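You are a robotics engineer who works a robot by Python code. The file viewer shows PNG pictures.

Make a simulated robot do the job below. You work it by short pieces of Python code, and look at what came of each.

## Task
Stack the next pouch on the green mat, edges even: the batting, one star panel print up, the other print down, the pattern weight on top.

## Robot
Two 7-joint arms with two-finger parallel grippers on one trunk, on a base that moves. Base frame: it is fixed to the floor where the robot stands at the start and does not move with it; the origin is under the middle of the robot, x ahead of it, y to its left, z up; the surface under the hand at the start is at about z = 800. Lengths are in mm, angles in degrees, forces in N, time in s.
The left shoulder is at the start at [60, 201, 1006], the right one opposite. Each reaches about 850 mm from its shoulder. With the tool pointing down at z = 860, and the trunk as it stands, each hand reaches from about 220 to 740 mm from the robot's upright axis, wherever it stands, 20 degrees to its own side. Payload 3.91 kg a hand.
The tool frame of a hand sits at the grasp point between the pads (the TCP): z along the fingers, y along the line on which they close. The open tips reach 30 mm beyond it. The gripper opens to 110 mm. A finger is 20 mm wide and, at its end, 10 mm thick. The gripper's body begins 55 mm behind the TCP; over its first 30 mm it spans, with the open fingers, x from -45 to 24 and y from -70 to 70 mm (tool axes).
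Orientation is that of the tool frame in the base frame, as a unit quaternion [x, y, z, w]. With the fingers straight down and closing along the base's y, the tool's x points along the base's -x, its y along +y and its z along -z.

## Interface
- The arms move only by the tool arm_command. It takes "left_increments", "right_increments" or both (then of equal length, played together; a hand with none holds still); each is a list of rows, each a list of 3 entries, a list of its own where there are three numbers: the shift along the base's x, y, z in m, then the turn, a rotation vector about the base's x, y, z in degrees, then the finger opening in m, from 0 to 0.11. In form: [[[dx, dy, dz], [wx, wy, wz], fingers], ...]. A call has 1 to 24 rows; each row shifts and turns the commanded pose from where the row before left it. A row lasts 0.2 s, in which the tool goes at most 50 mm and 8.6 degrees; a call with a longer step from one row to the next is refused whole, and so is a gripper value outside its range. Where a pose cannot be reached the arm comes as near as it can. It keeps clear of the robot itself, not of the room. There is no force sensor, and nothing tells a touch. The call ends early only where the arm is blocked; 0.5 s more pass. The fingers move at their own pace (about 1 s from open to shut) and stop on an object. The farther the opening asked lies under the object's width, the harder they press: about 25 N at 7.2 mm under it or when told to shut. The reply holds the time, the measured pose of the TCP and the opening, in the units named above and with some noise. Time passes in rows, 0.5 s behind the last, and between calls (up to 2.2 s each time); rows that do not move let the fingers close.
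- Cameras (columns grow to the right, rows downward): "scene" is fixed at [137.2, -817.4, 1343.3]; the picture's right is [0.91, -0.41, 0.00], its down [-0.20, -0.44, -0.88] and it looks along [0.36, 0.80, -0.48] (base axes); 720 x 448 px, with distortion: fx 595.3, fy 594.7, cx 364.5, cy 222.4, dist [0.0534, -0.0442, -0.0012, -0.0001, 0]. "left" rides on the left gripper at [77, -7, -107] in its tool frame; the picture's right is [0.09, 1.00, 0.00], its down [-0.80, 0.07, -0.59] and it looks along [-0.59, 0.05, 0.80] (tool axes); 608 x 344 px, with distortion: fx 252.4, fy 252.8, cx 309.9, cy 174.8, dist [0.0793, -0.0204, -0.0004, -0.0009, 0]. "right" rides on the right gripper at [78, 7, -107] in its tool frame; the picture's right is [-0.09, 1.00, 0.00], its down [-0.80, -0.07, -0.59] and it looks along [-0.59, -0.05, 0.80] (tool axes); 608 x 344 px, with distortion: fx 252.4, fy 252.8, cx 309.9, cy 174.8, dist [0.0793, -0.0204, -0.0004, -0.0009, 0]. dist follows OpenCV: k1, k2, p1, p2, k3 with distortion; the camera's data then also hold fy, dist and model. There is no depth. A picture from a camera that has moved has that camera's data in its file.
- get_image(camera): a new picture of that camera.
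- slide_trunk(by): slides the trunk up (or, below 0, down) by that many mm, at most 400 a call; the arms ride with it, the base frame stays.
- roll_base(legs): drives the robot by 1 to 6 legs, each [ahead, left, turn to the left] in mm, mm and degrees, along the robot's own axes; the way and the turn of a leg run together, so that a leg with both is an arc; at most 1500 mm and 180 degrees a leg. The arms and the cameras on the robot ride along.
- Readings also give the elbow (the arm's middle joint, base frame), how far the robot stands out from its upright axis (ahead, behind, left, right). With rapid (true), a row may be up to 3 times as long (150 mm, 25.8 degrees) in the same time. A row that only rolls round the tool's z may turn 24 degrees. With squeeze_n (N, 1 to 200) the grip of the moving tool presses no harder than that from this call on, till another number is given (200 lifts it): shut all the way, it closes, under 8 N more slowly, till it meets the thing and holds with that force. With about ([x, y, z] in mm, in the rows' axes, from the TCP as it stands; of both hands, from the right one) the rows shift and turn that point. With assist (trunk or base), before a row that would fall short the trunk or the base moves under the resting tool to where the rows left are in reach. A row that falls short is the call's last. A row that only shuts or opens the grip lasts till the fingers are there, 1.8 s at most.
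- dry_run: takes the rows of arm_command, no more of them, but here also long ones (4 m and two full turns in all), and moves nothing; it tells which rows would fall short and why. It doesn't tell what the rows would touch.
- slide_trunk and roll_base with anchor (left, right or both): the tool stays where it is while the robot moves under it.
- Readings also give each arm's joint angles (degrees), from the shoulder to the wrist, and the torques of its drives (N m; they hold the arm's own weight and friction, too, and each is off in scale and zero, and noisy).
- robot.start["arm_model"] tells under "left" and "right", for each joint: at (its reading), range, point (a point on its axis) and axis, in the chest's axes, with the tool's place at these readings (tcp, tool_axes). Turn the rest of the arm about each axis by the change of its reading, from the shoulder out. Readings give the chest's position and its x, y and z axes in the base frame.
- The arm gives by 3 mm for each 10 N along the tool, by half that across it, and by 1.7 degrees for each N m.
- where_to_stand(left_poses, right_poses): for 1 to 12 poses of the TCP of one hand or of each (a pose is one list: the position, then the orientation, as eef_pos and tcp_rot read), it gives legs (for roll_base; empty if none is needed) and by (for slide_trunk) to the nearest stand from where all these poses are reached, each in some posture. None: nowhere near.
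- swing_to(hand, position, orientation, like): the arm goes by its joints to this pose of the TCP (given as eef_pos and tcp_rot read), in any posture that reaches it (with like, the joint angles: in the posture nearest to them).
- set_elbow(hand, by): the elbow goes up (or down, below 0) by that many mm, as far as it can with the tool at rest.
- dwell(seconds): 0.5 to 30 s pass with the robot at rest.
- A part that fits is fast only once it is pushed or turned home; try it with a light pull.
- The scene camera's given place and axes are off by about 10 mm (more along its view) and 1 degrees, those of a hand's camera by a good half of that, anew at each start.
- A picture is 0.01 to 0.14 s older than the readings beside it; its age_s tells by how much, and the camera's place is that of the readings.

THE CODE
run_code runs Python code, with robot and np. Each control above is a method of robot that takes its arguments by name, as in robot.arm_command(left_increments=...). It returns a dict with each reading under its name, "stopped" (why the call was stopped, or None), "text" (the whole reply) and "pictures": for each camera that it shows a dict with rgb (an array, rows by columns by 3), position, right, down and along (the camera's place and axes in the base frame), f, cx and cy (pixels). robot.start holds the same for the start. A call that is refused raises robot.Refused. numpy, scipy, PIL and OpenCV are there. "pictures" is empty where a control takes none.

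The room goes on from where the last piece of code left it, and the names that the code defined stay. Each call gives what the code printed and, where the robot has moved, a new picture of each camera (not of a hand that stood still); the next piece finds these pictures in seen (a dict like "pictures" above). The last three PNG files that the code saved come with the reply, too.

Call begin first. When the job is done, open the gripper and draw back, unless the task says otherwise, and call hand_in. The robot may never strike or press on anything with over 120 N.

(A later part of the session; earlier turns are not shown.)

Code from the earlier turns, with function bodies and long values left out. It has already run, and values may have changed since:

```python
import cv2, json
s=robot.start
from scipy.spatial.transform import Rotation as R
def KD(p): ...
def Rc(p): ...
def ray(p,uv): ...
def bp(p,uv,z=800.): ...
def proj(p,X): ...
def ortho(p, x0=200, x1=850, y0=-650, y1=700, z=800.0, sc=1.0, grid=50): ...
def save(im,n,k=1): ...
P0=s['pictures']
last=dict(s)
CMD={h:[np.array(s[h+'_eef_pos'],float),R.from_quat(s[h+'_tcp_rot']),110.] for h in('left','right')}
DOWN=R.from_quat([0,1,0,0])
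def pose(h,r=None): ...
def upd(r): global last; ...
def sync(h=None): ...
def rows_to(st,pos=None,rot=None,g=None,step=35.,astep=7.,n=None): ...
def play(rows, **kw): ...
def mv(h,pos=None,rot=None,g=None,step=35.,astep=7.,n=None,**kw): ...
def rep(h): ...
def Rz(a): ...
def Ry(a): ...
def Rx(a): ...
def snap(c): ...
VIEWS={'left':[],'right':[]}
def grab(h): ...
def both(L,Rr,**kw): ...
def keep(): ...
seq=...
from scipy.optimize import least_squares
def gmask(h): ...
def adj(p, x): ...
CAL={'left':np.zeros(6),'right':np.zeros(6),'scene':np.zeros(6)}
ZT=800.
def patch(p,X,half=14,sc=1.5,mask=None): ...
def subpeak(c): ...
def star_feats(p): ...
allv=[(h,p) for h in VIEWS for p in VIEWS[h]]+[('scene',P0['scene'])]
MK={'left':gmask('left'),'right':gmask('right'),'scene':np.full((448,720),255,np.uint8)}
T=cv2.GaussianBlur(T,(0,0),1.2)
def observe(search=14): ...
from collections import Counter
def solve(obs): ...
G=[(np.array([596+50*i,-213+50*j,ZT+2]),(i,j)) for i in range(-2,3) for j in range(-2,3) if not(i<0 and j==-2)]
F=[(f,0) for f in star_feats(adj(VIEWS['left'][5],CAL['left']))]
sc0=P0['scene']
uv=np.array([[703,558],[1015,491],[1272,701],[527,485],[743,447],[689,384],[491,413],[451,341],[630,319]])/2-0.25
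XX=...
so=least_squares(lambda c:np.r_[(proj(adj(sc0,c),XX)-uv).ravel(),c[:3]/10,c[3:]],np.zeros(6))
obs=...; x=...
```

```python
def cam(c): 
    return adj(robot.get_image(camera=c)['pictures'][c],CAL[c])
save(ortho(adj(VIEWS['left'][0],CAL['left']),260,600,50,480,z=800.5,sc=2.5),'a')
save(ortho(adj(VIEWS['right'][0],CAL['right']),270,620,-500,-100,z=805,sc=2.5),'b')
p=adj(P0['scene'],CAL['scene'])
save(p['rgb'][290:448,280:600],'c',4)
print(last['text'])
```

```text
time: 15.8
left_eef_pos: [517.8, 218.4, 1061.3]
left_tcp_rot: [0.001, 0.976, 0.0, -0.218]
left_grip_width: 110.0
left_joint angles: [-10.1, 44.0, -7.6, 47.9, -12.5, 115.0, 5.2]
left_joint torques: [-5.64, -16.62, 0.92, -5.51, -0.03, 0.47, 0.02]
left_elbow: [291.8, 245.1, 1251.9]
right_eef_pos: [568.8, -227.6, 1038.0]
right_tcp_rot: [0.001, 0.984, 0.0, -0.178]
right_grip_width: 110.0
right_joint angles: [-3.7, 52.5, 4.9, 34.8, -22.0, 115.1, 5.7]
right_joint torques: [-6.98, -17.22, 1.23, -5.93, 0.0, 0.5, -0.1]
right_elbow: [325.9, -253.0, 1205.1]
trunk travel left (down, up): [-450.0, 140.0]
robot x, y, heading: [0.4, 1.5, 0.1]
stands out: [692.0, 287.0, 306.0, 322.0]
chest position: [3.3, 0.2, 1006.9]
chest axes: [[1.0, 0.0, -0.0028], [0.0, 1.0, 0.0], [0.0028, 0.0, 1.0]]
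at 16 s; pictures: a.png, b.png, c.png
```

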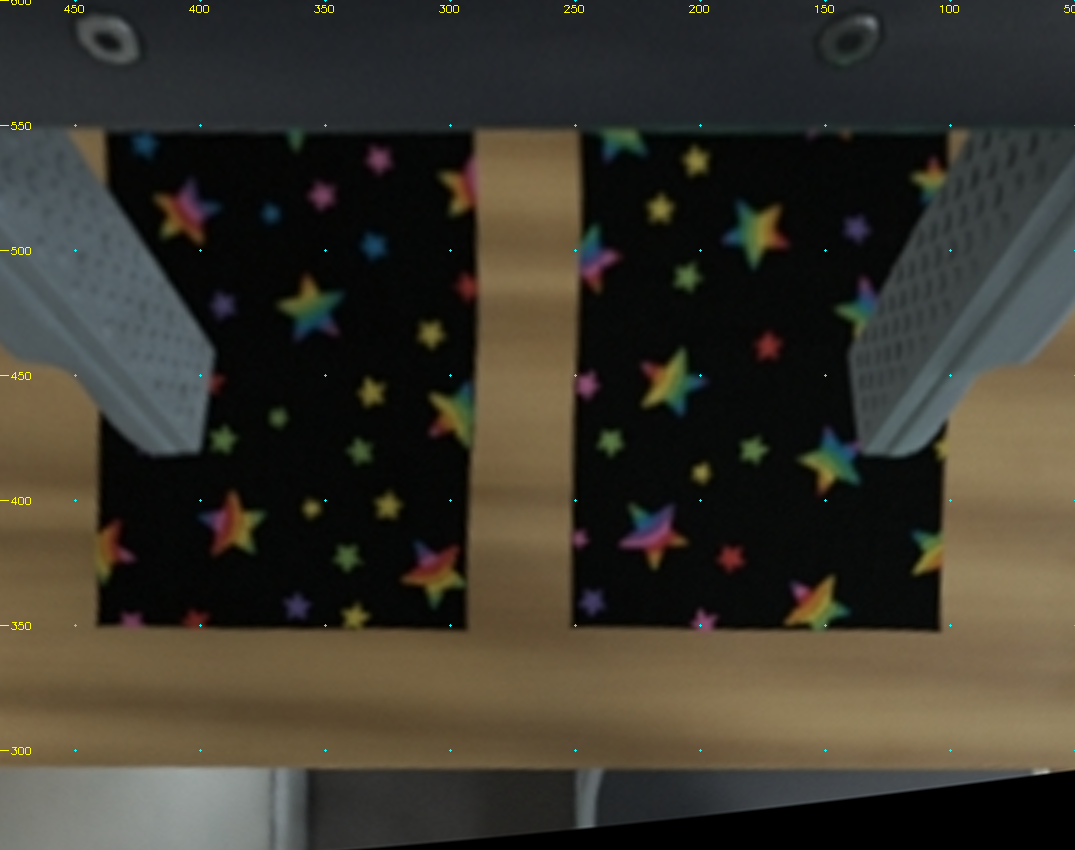

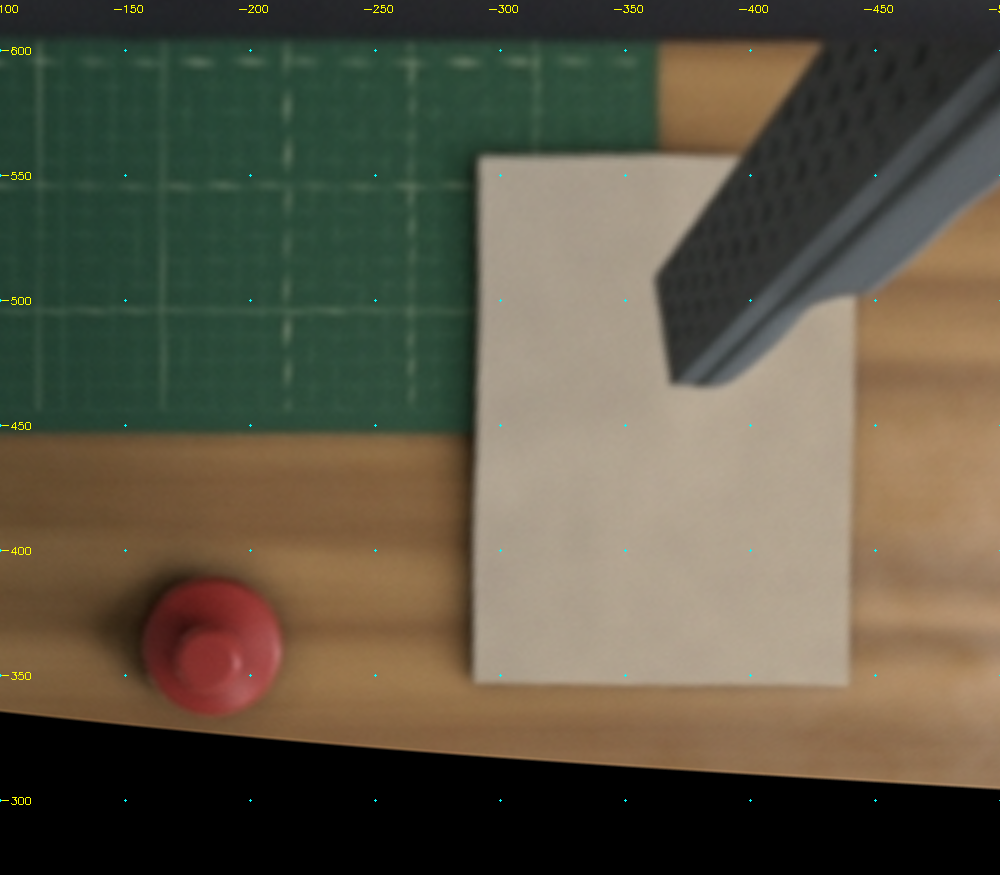

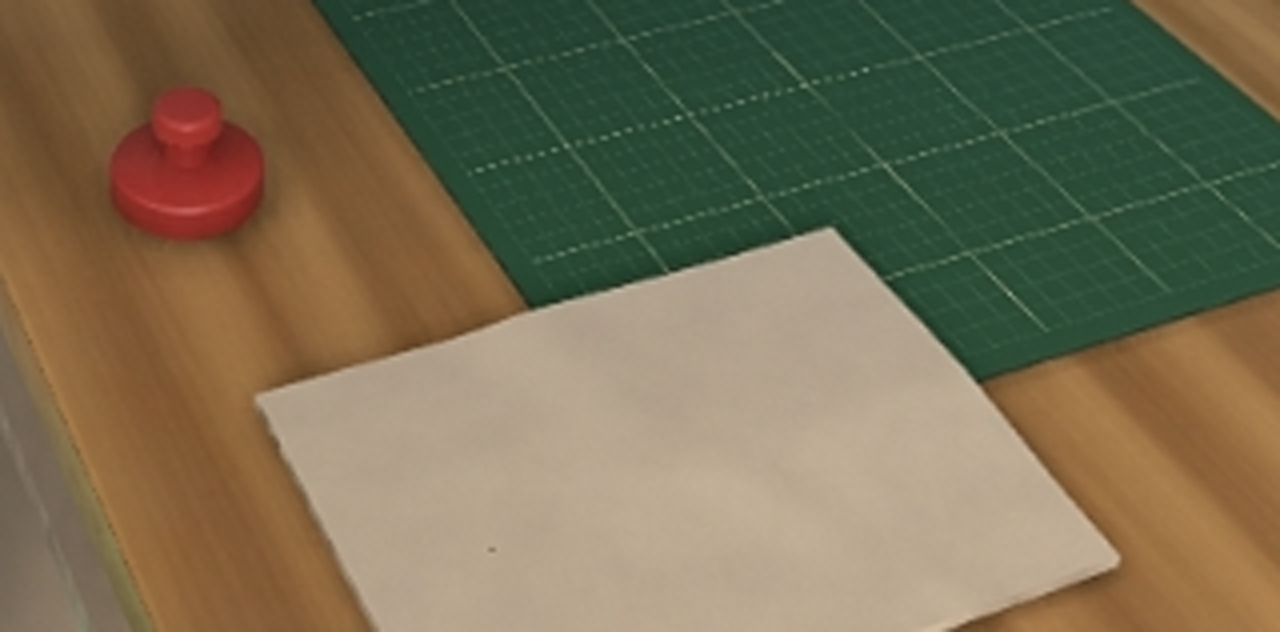

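```python
sync('right')
r=mv('right',[522,-340,950],DOWN); rep('right')
print(r['text'][:100])
```

```text
right pos [ 520.3 -339.7  950.8] err [-1.7  0.3  0.8] rerr [-0.1 -0.2  0.1] g 110.0 J [12.2, 30.1, 3.8, 79.4, -23.5, 68.5, -0.8]
time: 17.2
left_eef_pos: [517.8, 217.9, 1061.4]
left_tcp_rot: [0.001, 0.976, 0.001, -0.218]
left_gri
at 17 s; pictures: scene, right
```

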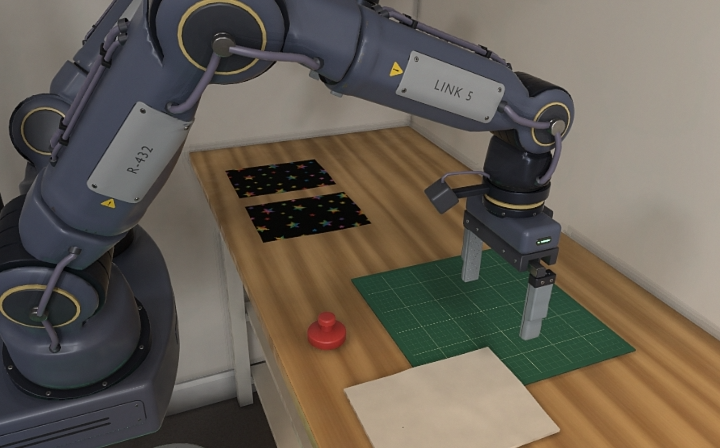

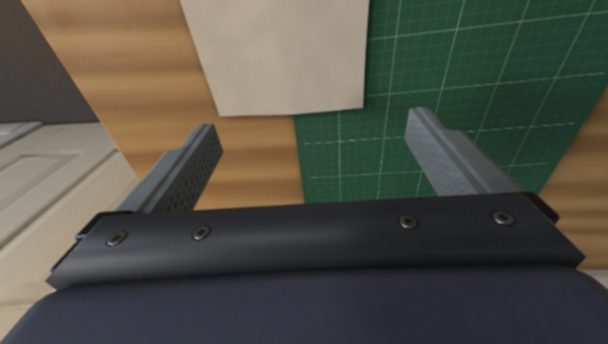

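```python
QB=Rz(-90)*DOWN
mv('right',[522,-350,870],QB,44); rep('right')
def probe(h,zs,xy=None):
    for z in zs:
        p=CMD[h][0].copy(); p[2]=z
        mv(h,p,step=8); pp,q=pose(h)
        print(z,(pp-CMD[h][0]).round(1),(q*CMD[h][1].inv()).as_rotvec(degrees=True).round(1),last[h+'_joint torques'],last[h+'_grip_width'])
probe('right',[850,843,841,839,838,837,836,835])
```

```text
right pos [ 519.1 -350.6  868.1] err [-2.9 -0.6 -1.9] rerr [-0.3  0.3  0. ] g 43.6 J [3.0, 37.7, -17.0, 83.1, -11.3, 55.3, 80.0]
850 [-1.7  0.2  0.1] [-0.3  0.3  0.2] [-5.46, -14.72, 0.67, -5.12, -0.07, -0.04, -0.12] 43.6
843 [-0.9  0.  -2.5] [-0.3  0.3  0.2] [-6.04, -15.29, 0.56, -5.07, -0.07, -0.02, -0.08] 43.6
841 [-1.8  1.1 -0.1] [-0.2  0.4  0.2] [-5.28, -14.56, 0.7, -5.34, -0.02, -0.04, -0.13] 43.6
839 [-1.4 -1.4  0.4] [-0.2  0.4  0.2] [-5.48, -14.74, 0.93, -5.64, 0.02, 0.05, -0.13] 43.6
838 [-1.1 -1.3  0.3] [-0.2  0.4  0.2] [-5.72, -14.55, 0.87, -5.19, 0.01, -0.07, -0.06] 43.6
837 [-1.1 -1.3  0.9] [-0.2  0.3  0. ] [-5.64, -14.13, 0.65, -4.92, 0.02, 0.02, -0.07] 43.6
836 [-0.6 -0.6  0.7] [-0.3  0.3  0.2] [-5.21, -13.28, 0.95, -4.4, 0.08, -0.06, -0.09] 43.6
835 [-0.5 -0.5  1.5] [-0.5  0.3  0.2] [-6.53, -12.37, 1.55, -4.33, 0.26, -0.1, -0.05] 43.3
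at 24 s; pictures: scene, right
```

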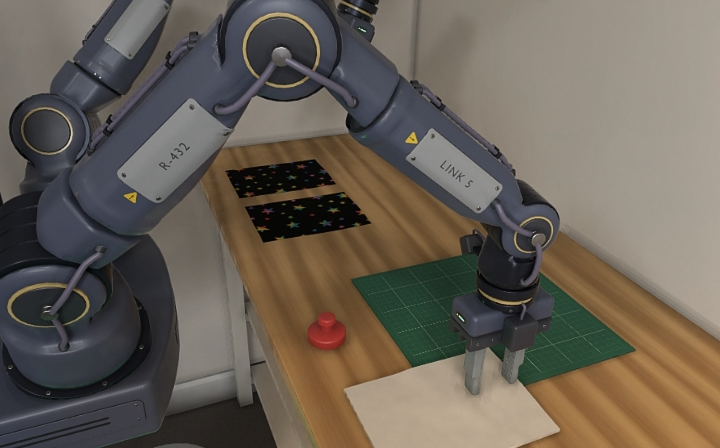

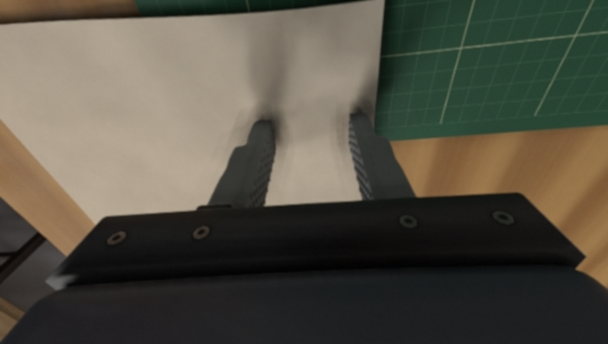

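```python
def grip(h,gs,**kw):
    return play({h:[[[0,0,0],[0,0,0],g/1000] for g in gs]},**kw)
def tq(h): print(h,last[h+'_eef_pos'],last[h+'_joint torques'],last[h+'_grip_width'])
grip('right',[36,28,20]); tq('right')
save(cam('scene')['rgb'][290:448,330:600],'a',4)
save(cam('right')['rgb'][0:220,120:480],'b',3)
```

```text
right [520.6, -349.8, 835.5] [-5.55, -12.46, 0.65, -4.25, 0.01, 0.0, -0.04] 17.6
at 26 s; pictures: scene, right, a.png, b.png
```

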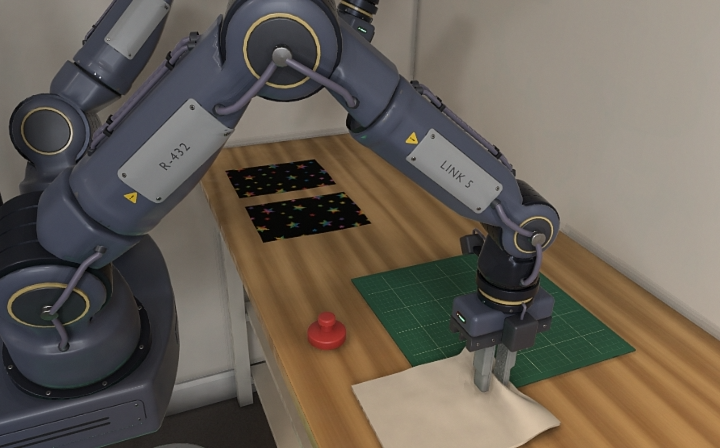

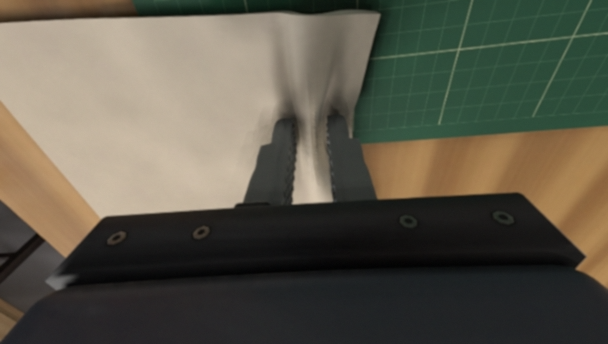

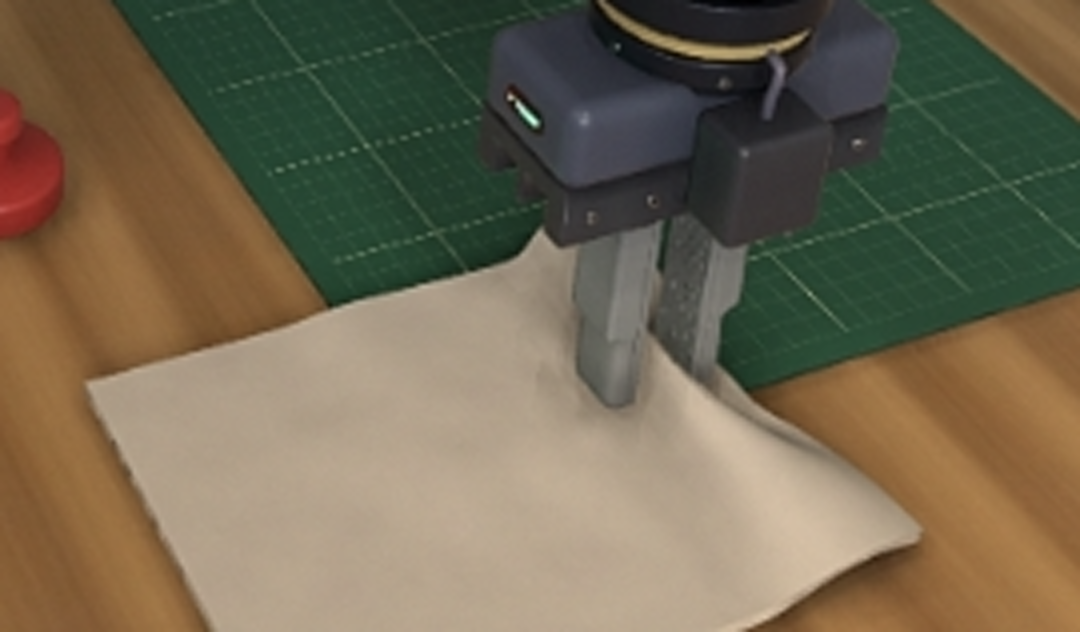

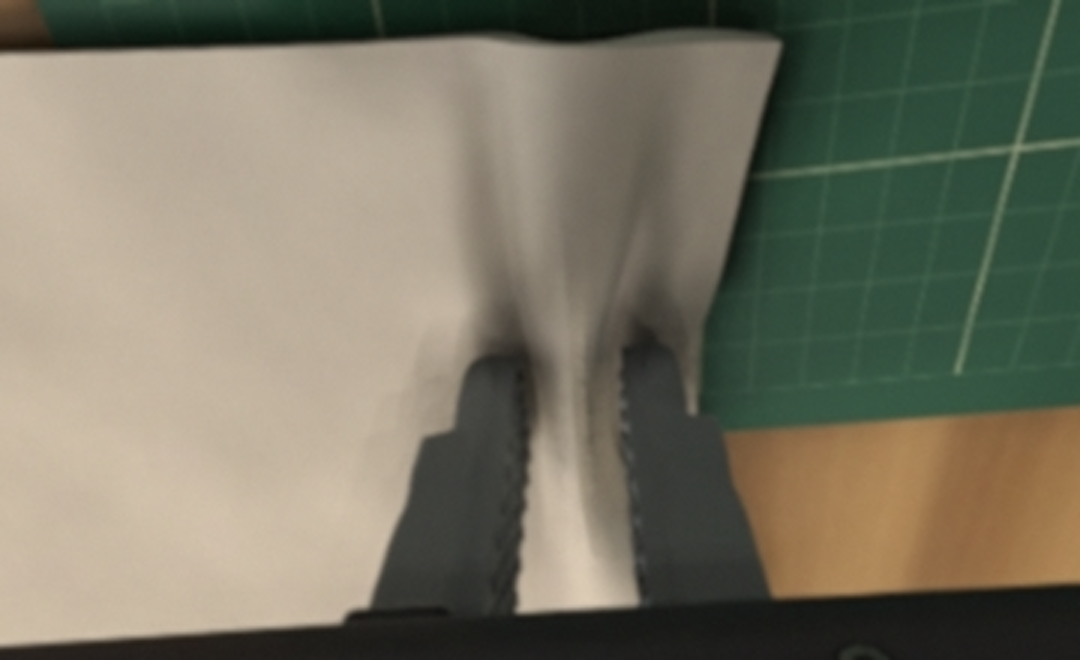

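```python
grip('right',[12,6,0,0]); tq('right')
mv('right',CMD['right'][0]+[0,0,25],step=8); tq('right')
save(cam('scene')['rgb'][270:448,330:600],'a',4)
save(cam('right')['rgb'][0:220,120:480],'b',3)
```

```text
right [520.6, -349.4, 835.4] [-4.96, -12.83, 0.88, -4.16, -0.01, 0.04, -0.11] 6.7
right [520.7, -350.9, 860.7] [-5.82, -14.63, 0.75, -5.86, -0.06, 0.15, -0.05] 6.3
at 33 s; pictures: scene, right, a.png, b.png
```

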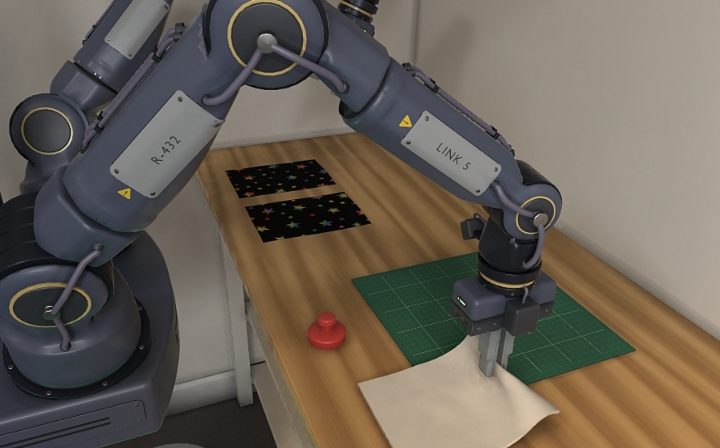

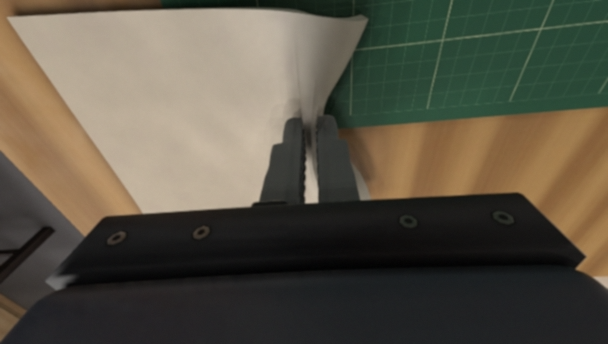

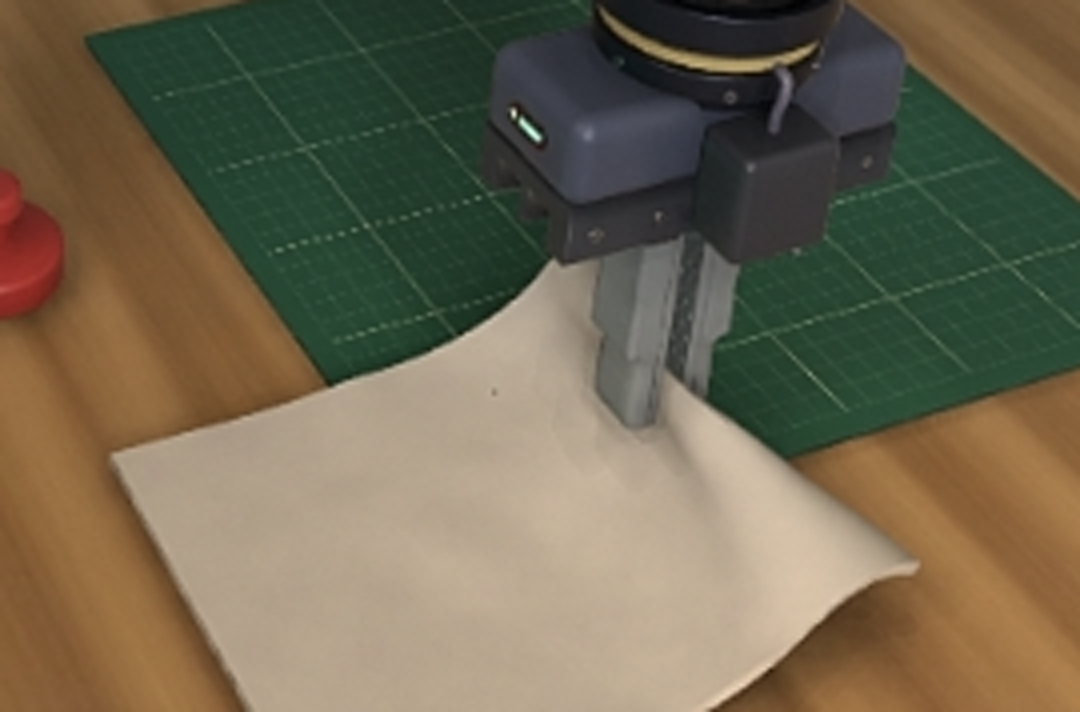

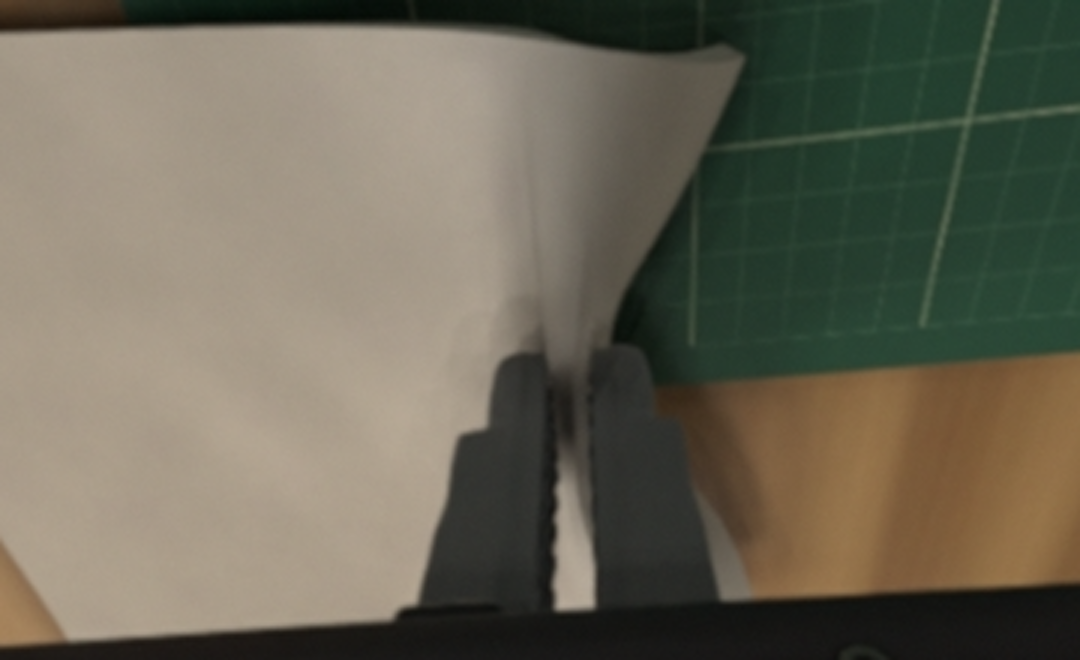

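```python
mv('right',[605,-345,875],step=12)
mv('right',[630,-200,875],step=12)
mv('right',[655,-199,860],step=8); rep('right')
save(ortho(cam('scene'),400,780,-420,-20,z=806,sc=2),'a')
```

```text
right pos [ 654.2 -198.5  859.2] err [-0.8  0.5 -0.8] rerr [-0.3  0.2  0.2] g 6.3 J [-8.3, 62.6, -15.4, 47.8, -7.1, 71.1, 93.2]
at 39 s; pictures: scene, right, a.png
```

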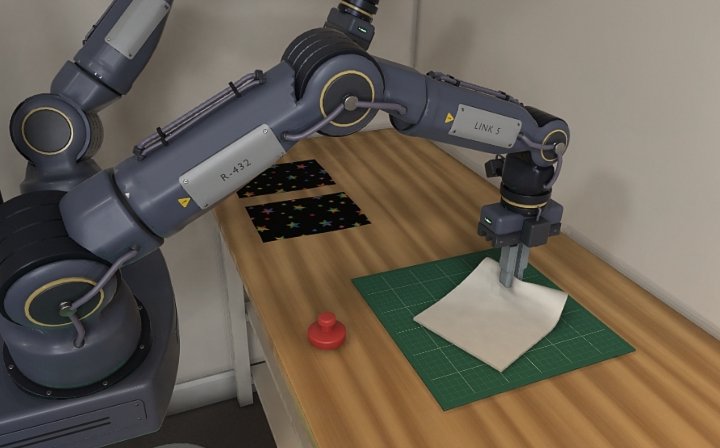

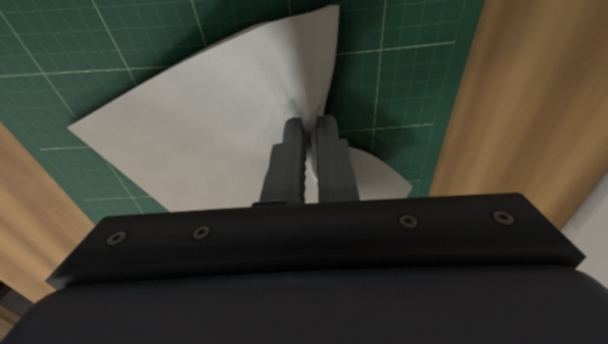

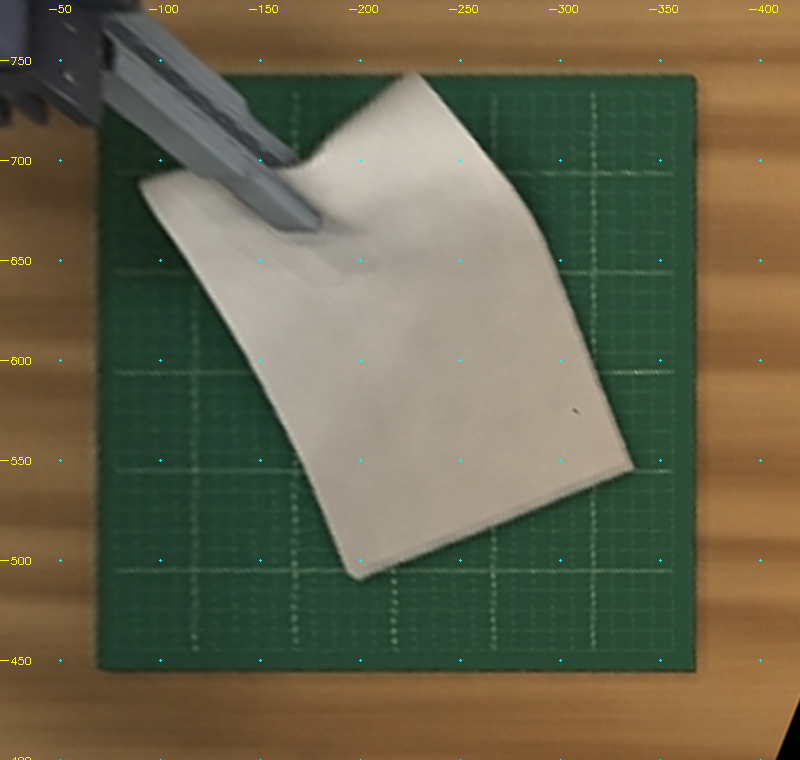

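```python
mv('right',[620,-199,920],step=15)
mv('right',[540,-199,1020],step=15); rep('right')
upd(robot.dwell(seconds=1))
save(cam('scene')['rgb'][100:420,300:640],'a',3)
```

```text
right pos [ 537.9 -198.  1018.9] err [-2.1  1.  -1.1] rerr [-0.4  0.1 -0. ] g 6.3 J [-20.6, 33.2, -18.3, 72.8, -10.7, 77.2, 97.4]
at 44 s; pictures: scene, right, a.png
```

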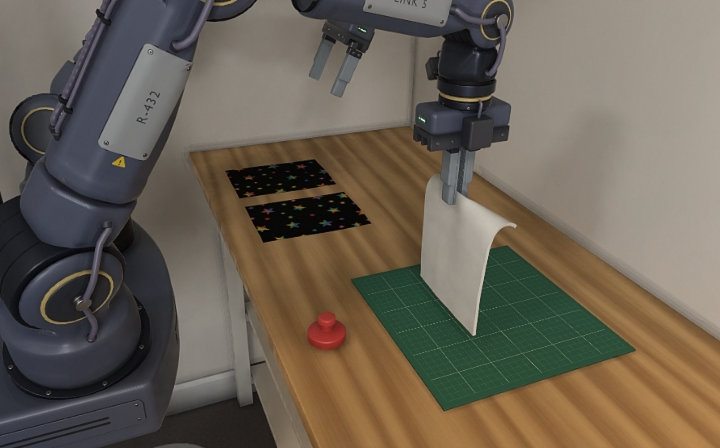

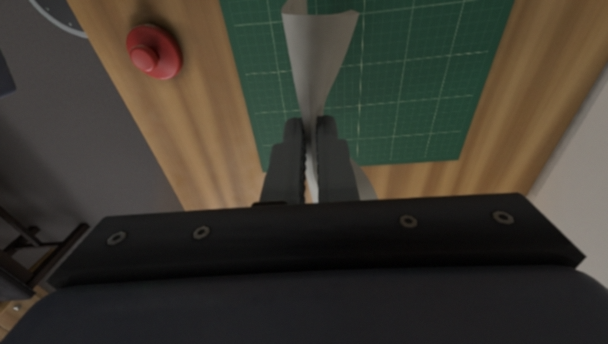

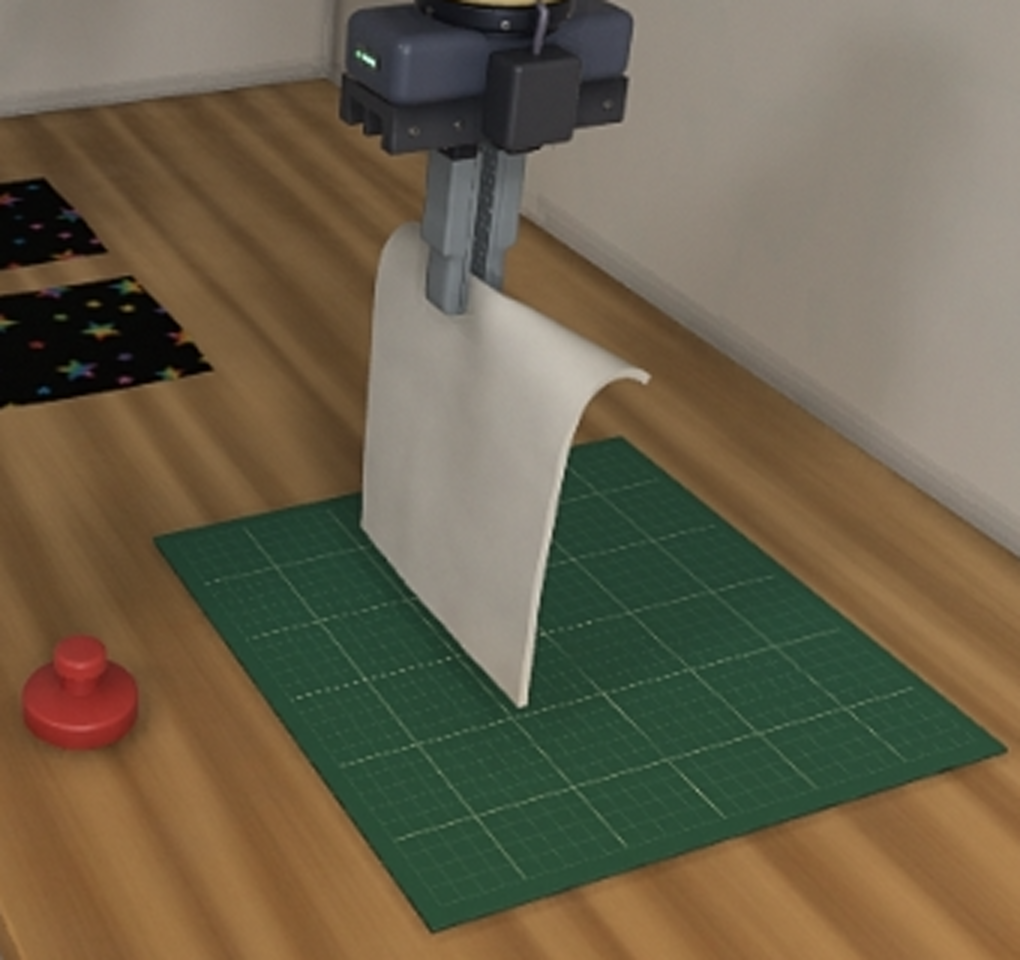

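```python
def bpx(p,uv,val,ax=0):
    d=ray(p,uv); o=np.array(p['position'],float)
    return o+d*((val-o[ax])/d[:,ax])[:,None]
p=cam('scene')
uv=np.array([[362,527],[524,707]])/3+[300-.33,100-.33]
print(bpx(p,uv,535)); print(bpx(p,uv[:1],-138,1),bpx(p,uv[1:],-288,1))
```

```text
[[ 535.         -133.83850551  831.44395891]
 [ 535.         -287.0301043   830.77399981]]
[[ 532.56766533 -138.          834.59771472]] [[ 534.26438371 -288.          831.72905954]]
at 44 s; pictures: none, as the robot has not moved
```

```python
def path(h,pts,step=12,astep=5,**kw):
    st=list(CMD[h]); rows=[]
    for w in pts:
        if isinstance(w,tuple): a,st=rows_to(st,*w,step=step,astep=astep)
        else: a,st=rows_to(st,w,step=step,astep=astep)
        rows+=a
    return play({h:rows},**kw)
mv('right',[486,-199,1005],step=12); upd(robot.dwell(seconds=1))
path('right',[[487,-199,992],[498,-199,983],[523,-199,965],[562,-199,935],[601,-199,900],[636,-199,865],[653,-199,845]],step=10)
rep('right')
save(ortho(cam('scene'),400,780,-420,-20,z=806.5,sc=2),'a')
```

```text
right pos [ 652.2 -197.7  844.6] err [-0.8  1.3 -0.4] rerr [-0.2  0.2  0.2] g 6.2 J [-7.8, 63.1, -14.9, 49.1, -7.6, 69.1, 93.5]
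at 53 s; pictures: scene, right, a.png
```

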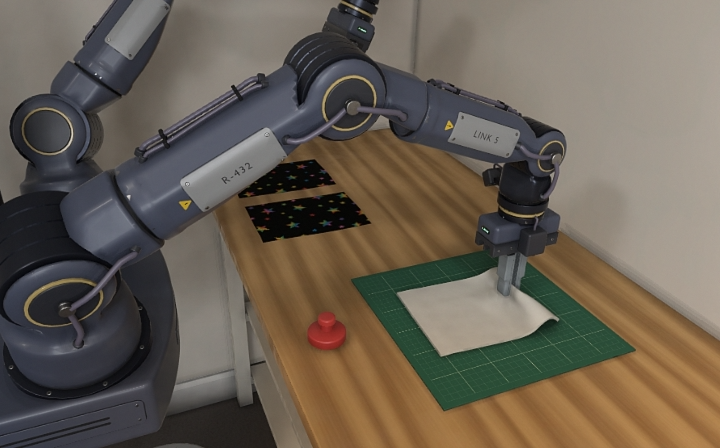

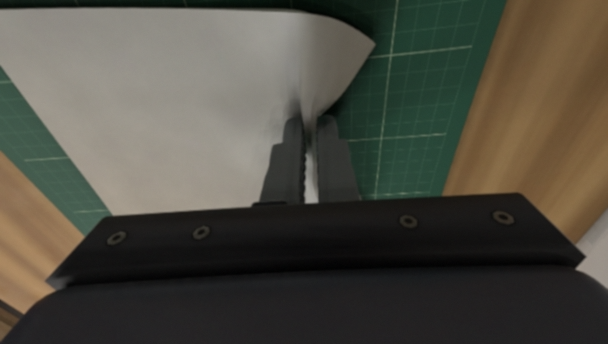

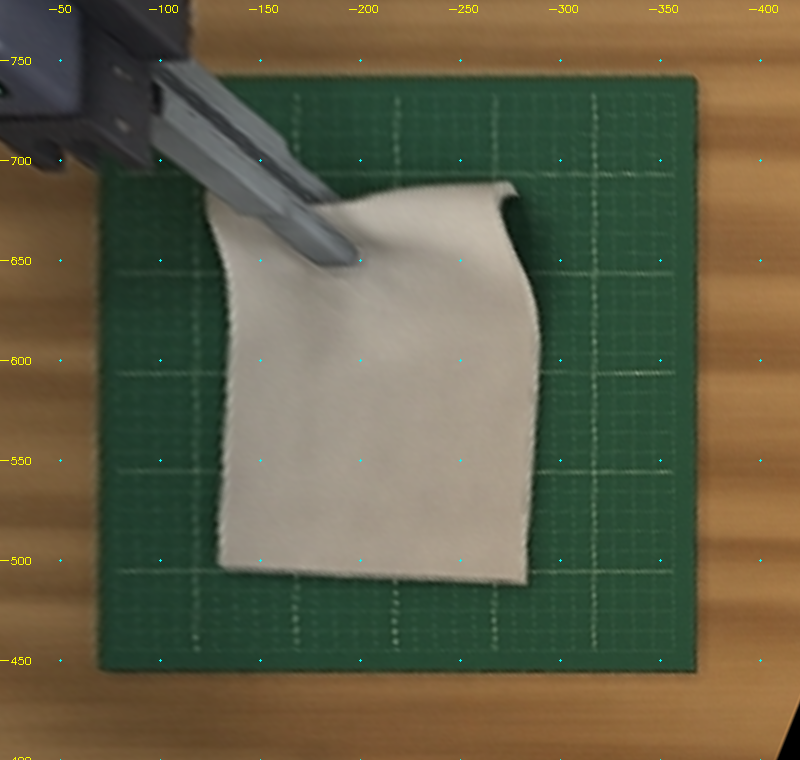

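```python
mv('right',[654,-193,841],Rz(2)*QB,step=4)
mv('right',[654,-193,837],step=3); tq('right')
save(cam('right')['rgb'][0:220,120:480],'a',2)
grip('right',[8,14,22,30,38,44]); tq('right')
save(cam('right')['rgb'][0:220,120:480],'b',2)
mv('right',[654,-193,880],step=10)
save(ortho(cam('scene'),400,780,-420,-20,z=806.5,sc=2),'c')
```

```text
right [653.2, -193.5, 839.4] [-5.98, -15.2, 0.39, -4.76, 0.12, 0.01, -0.12] 6.2
right [653.5, -192.9, 837.5] [-6.87, -17.64, -0.02, -5.55, -0.19, 0.38, -0.12] 43.8
at 67 s; pictures: scene, right, a.png, b.png, c.png
```

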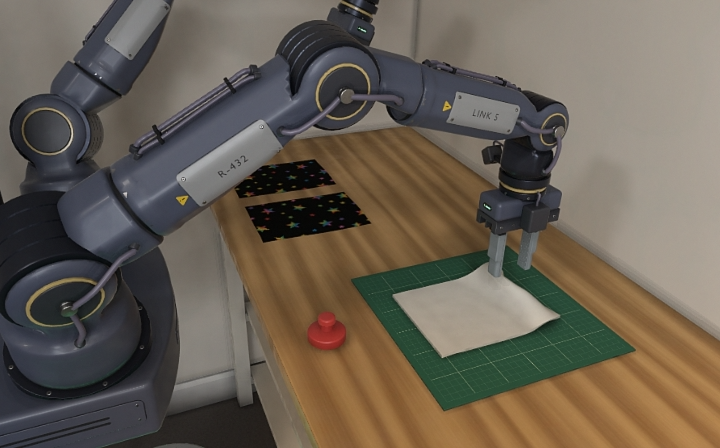

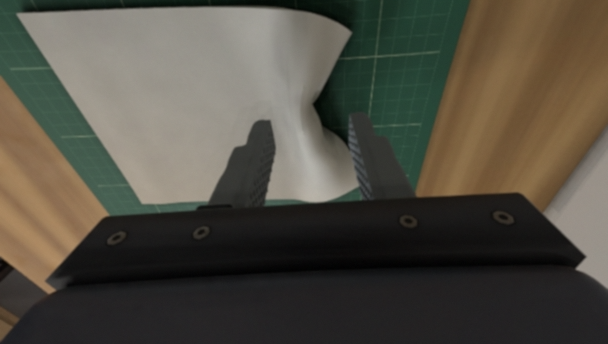

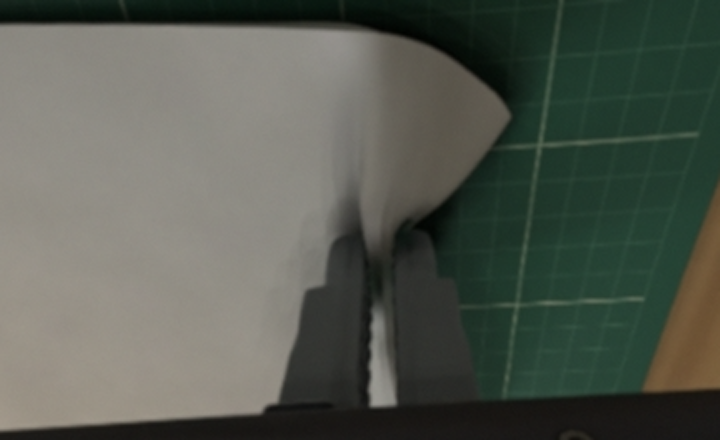

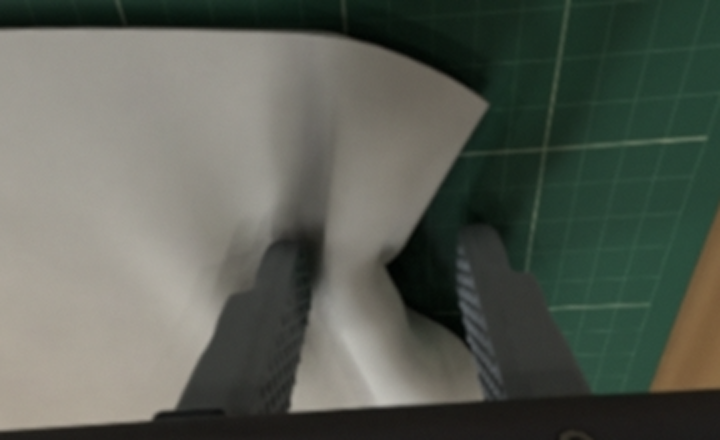

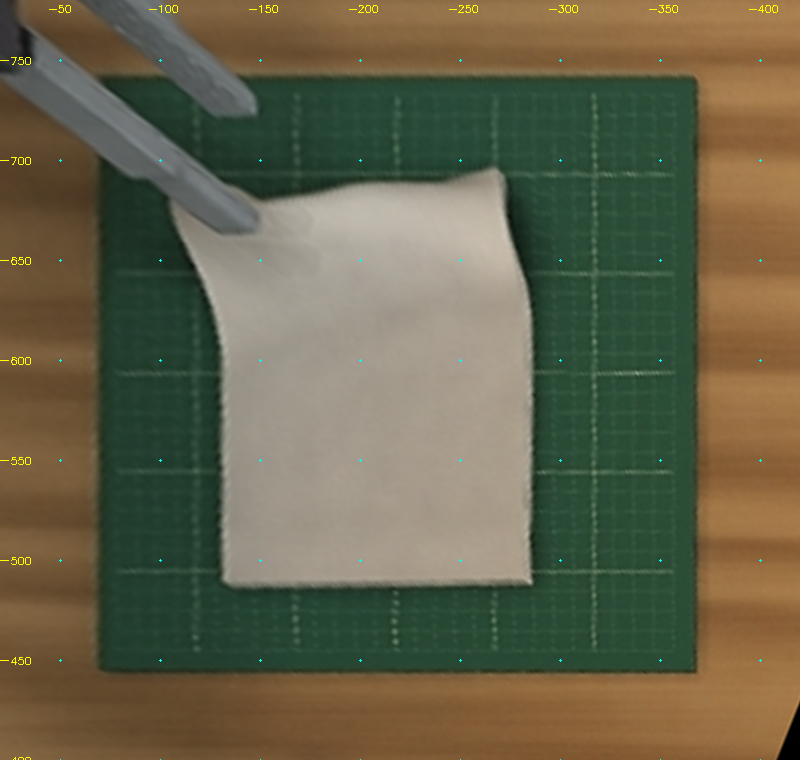

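```python
mv('right',[670,-240,900],QB,110,step=20)
save(cam('right')['rgb'][0:220,60:540],'a',3)
save(cam('scene')['rgb'][240:380,380:600],'b',5)
```

```text
at 69 s; pictures: scene, right, a.png, b.png
```

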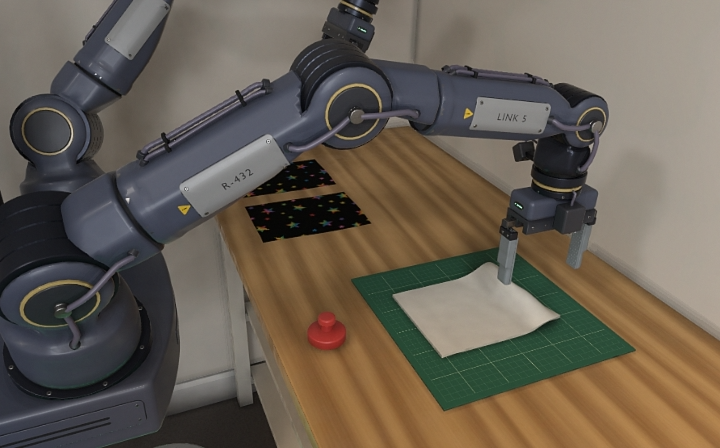

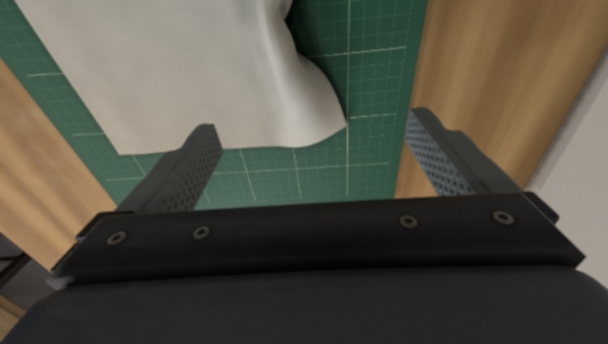

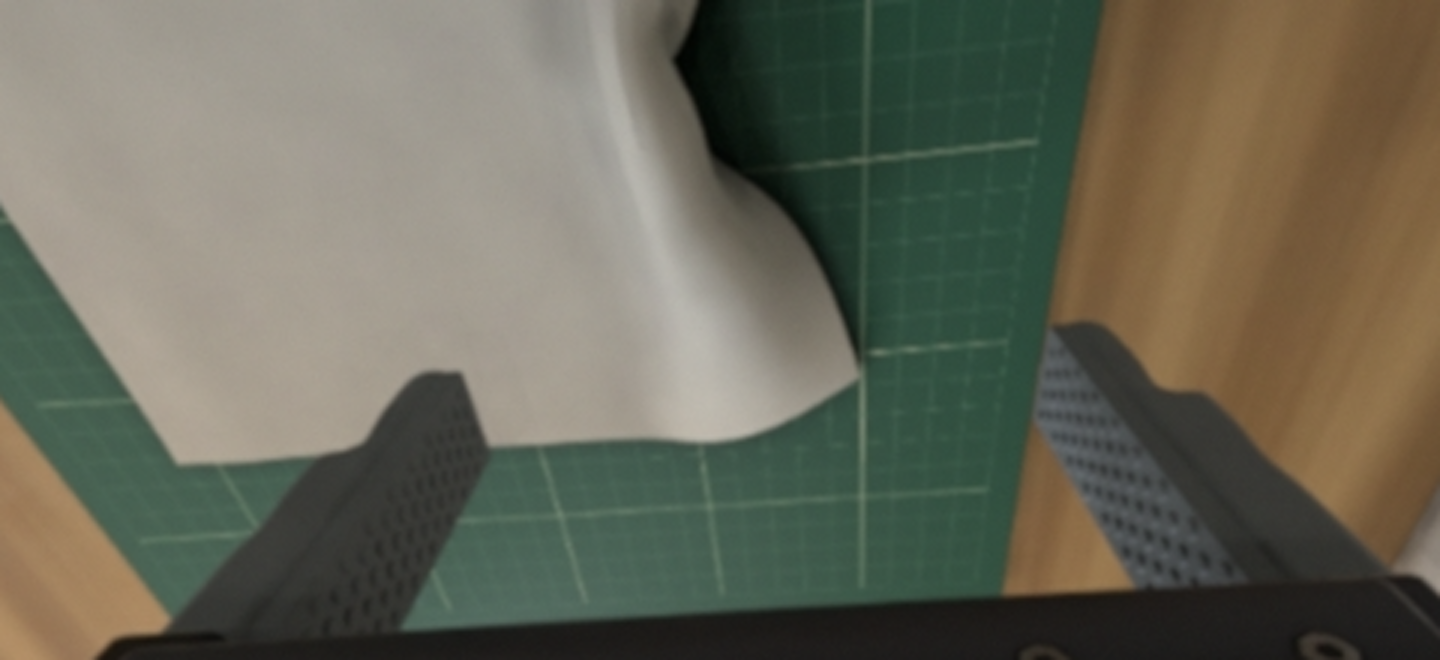

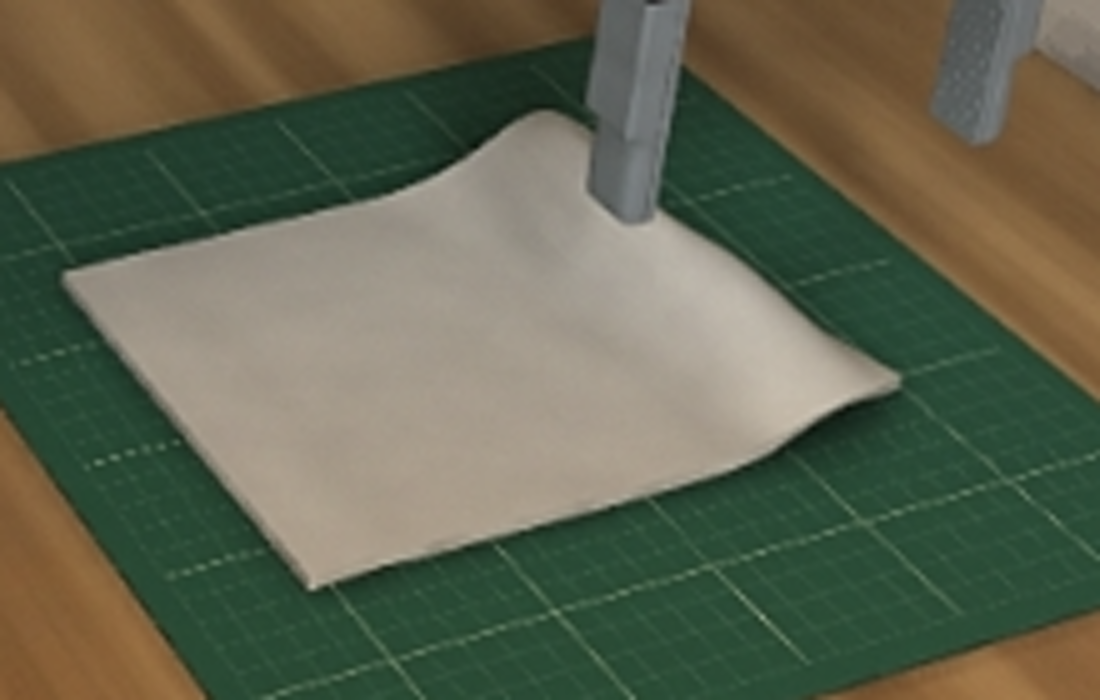

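```python
mv('right',[560,-208,880],DOWN,80,step=20)
probe('right',[845,839,837,836,835.3])
mv('right',CMD['right'][0]+[-20,0,0],step=4); tq('right')
save(cam('scene')['rgb'][240:380,380:600],'b',5)
```

```text
845 [-2.5 -0.1  0.6] [ 0.1 -0.2 -0.1] [-6.19, -16.1, 1.82, -4.93, -0.13, -0.02, -0.05] 79.8
839 [-1.1  2.  -0.4] [-0.  -0.2 -0.1] [-6.29, -15.26, 1.78, -4.84, -0.07, -0.01, -0.05] 79.8
837 [-2.5  0.6  1.1] [ 0.1 -0.2 -0.1] [-5.34, -15.27, 1.53, -4.53, -0.13, 0.23, -0.11] 79.8
836 [-2.3  1.2  1.2] [-0.  -0.2 -0.1] [-6.05, -14.48, 1.66, -4.49, -0.01, 0.21, -0.06] 79.8
835.3 [-2.3  1.2  1.8] [-0.  -0.2 -0.1] [-5.77, -13.49, 1.54, -4.42, -0.01, -0.01, -0.05] 79.8
right [538.7, -206.8, 836.4] [-5.33, -13.14, 1.34, -2.43, 0.12, 0.79, -0.04] 79.8
at 76 s; pictures: scene, right, b.png
```

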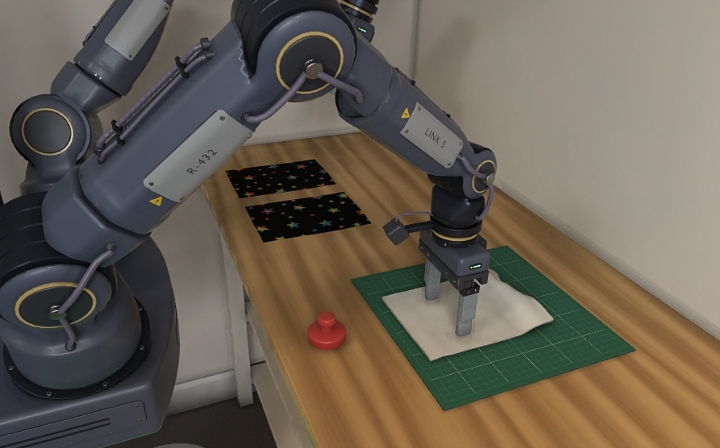

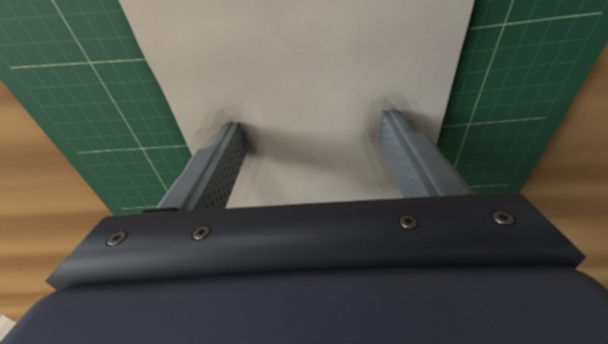

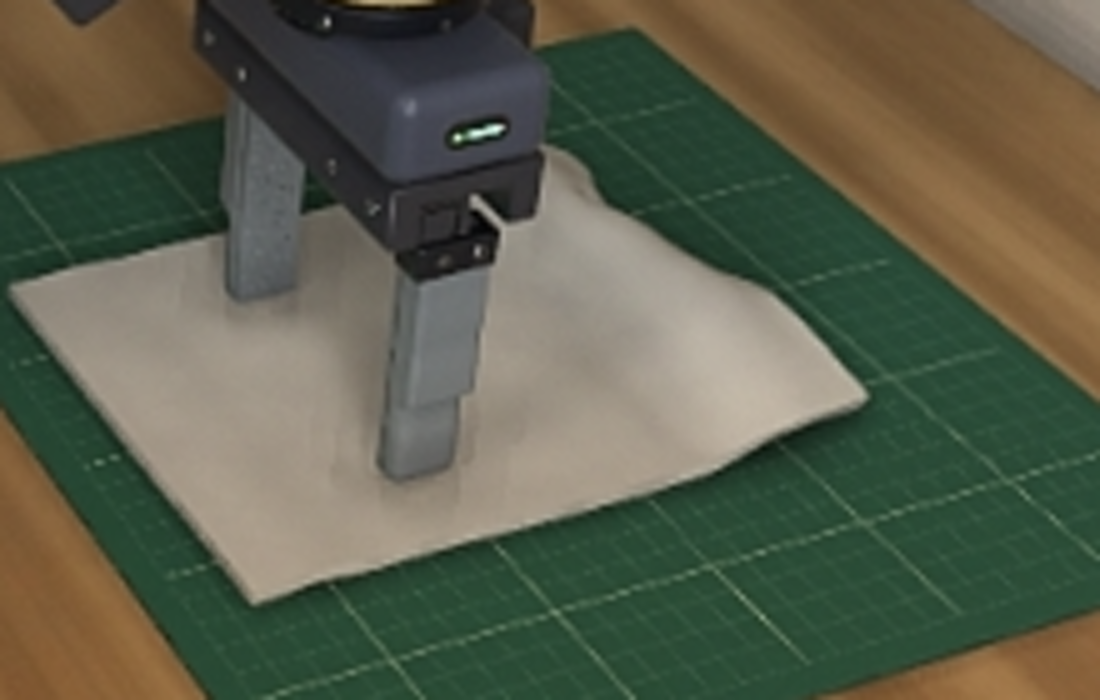

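```python
mv('right',CMD['right'][0]+[-14,0,0],step=4); tq('right')
save(cam('scene')['rgb'][240:380,360:600],'b',5)
```

```text
right [525.8, -207.5, 837.1] [-5.26, -12.85, 1.3, -2.35, 0.11, 0.76, -0.02] 79.8
at 77 s; pictures: scene, right, b.png
```

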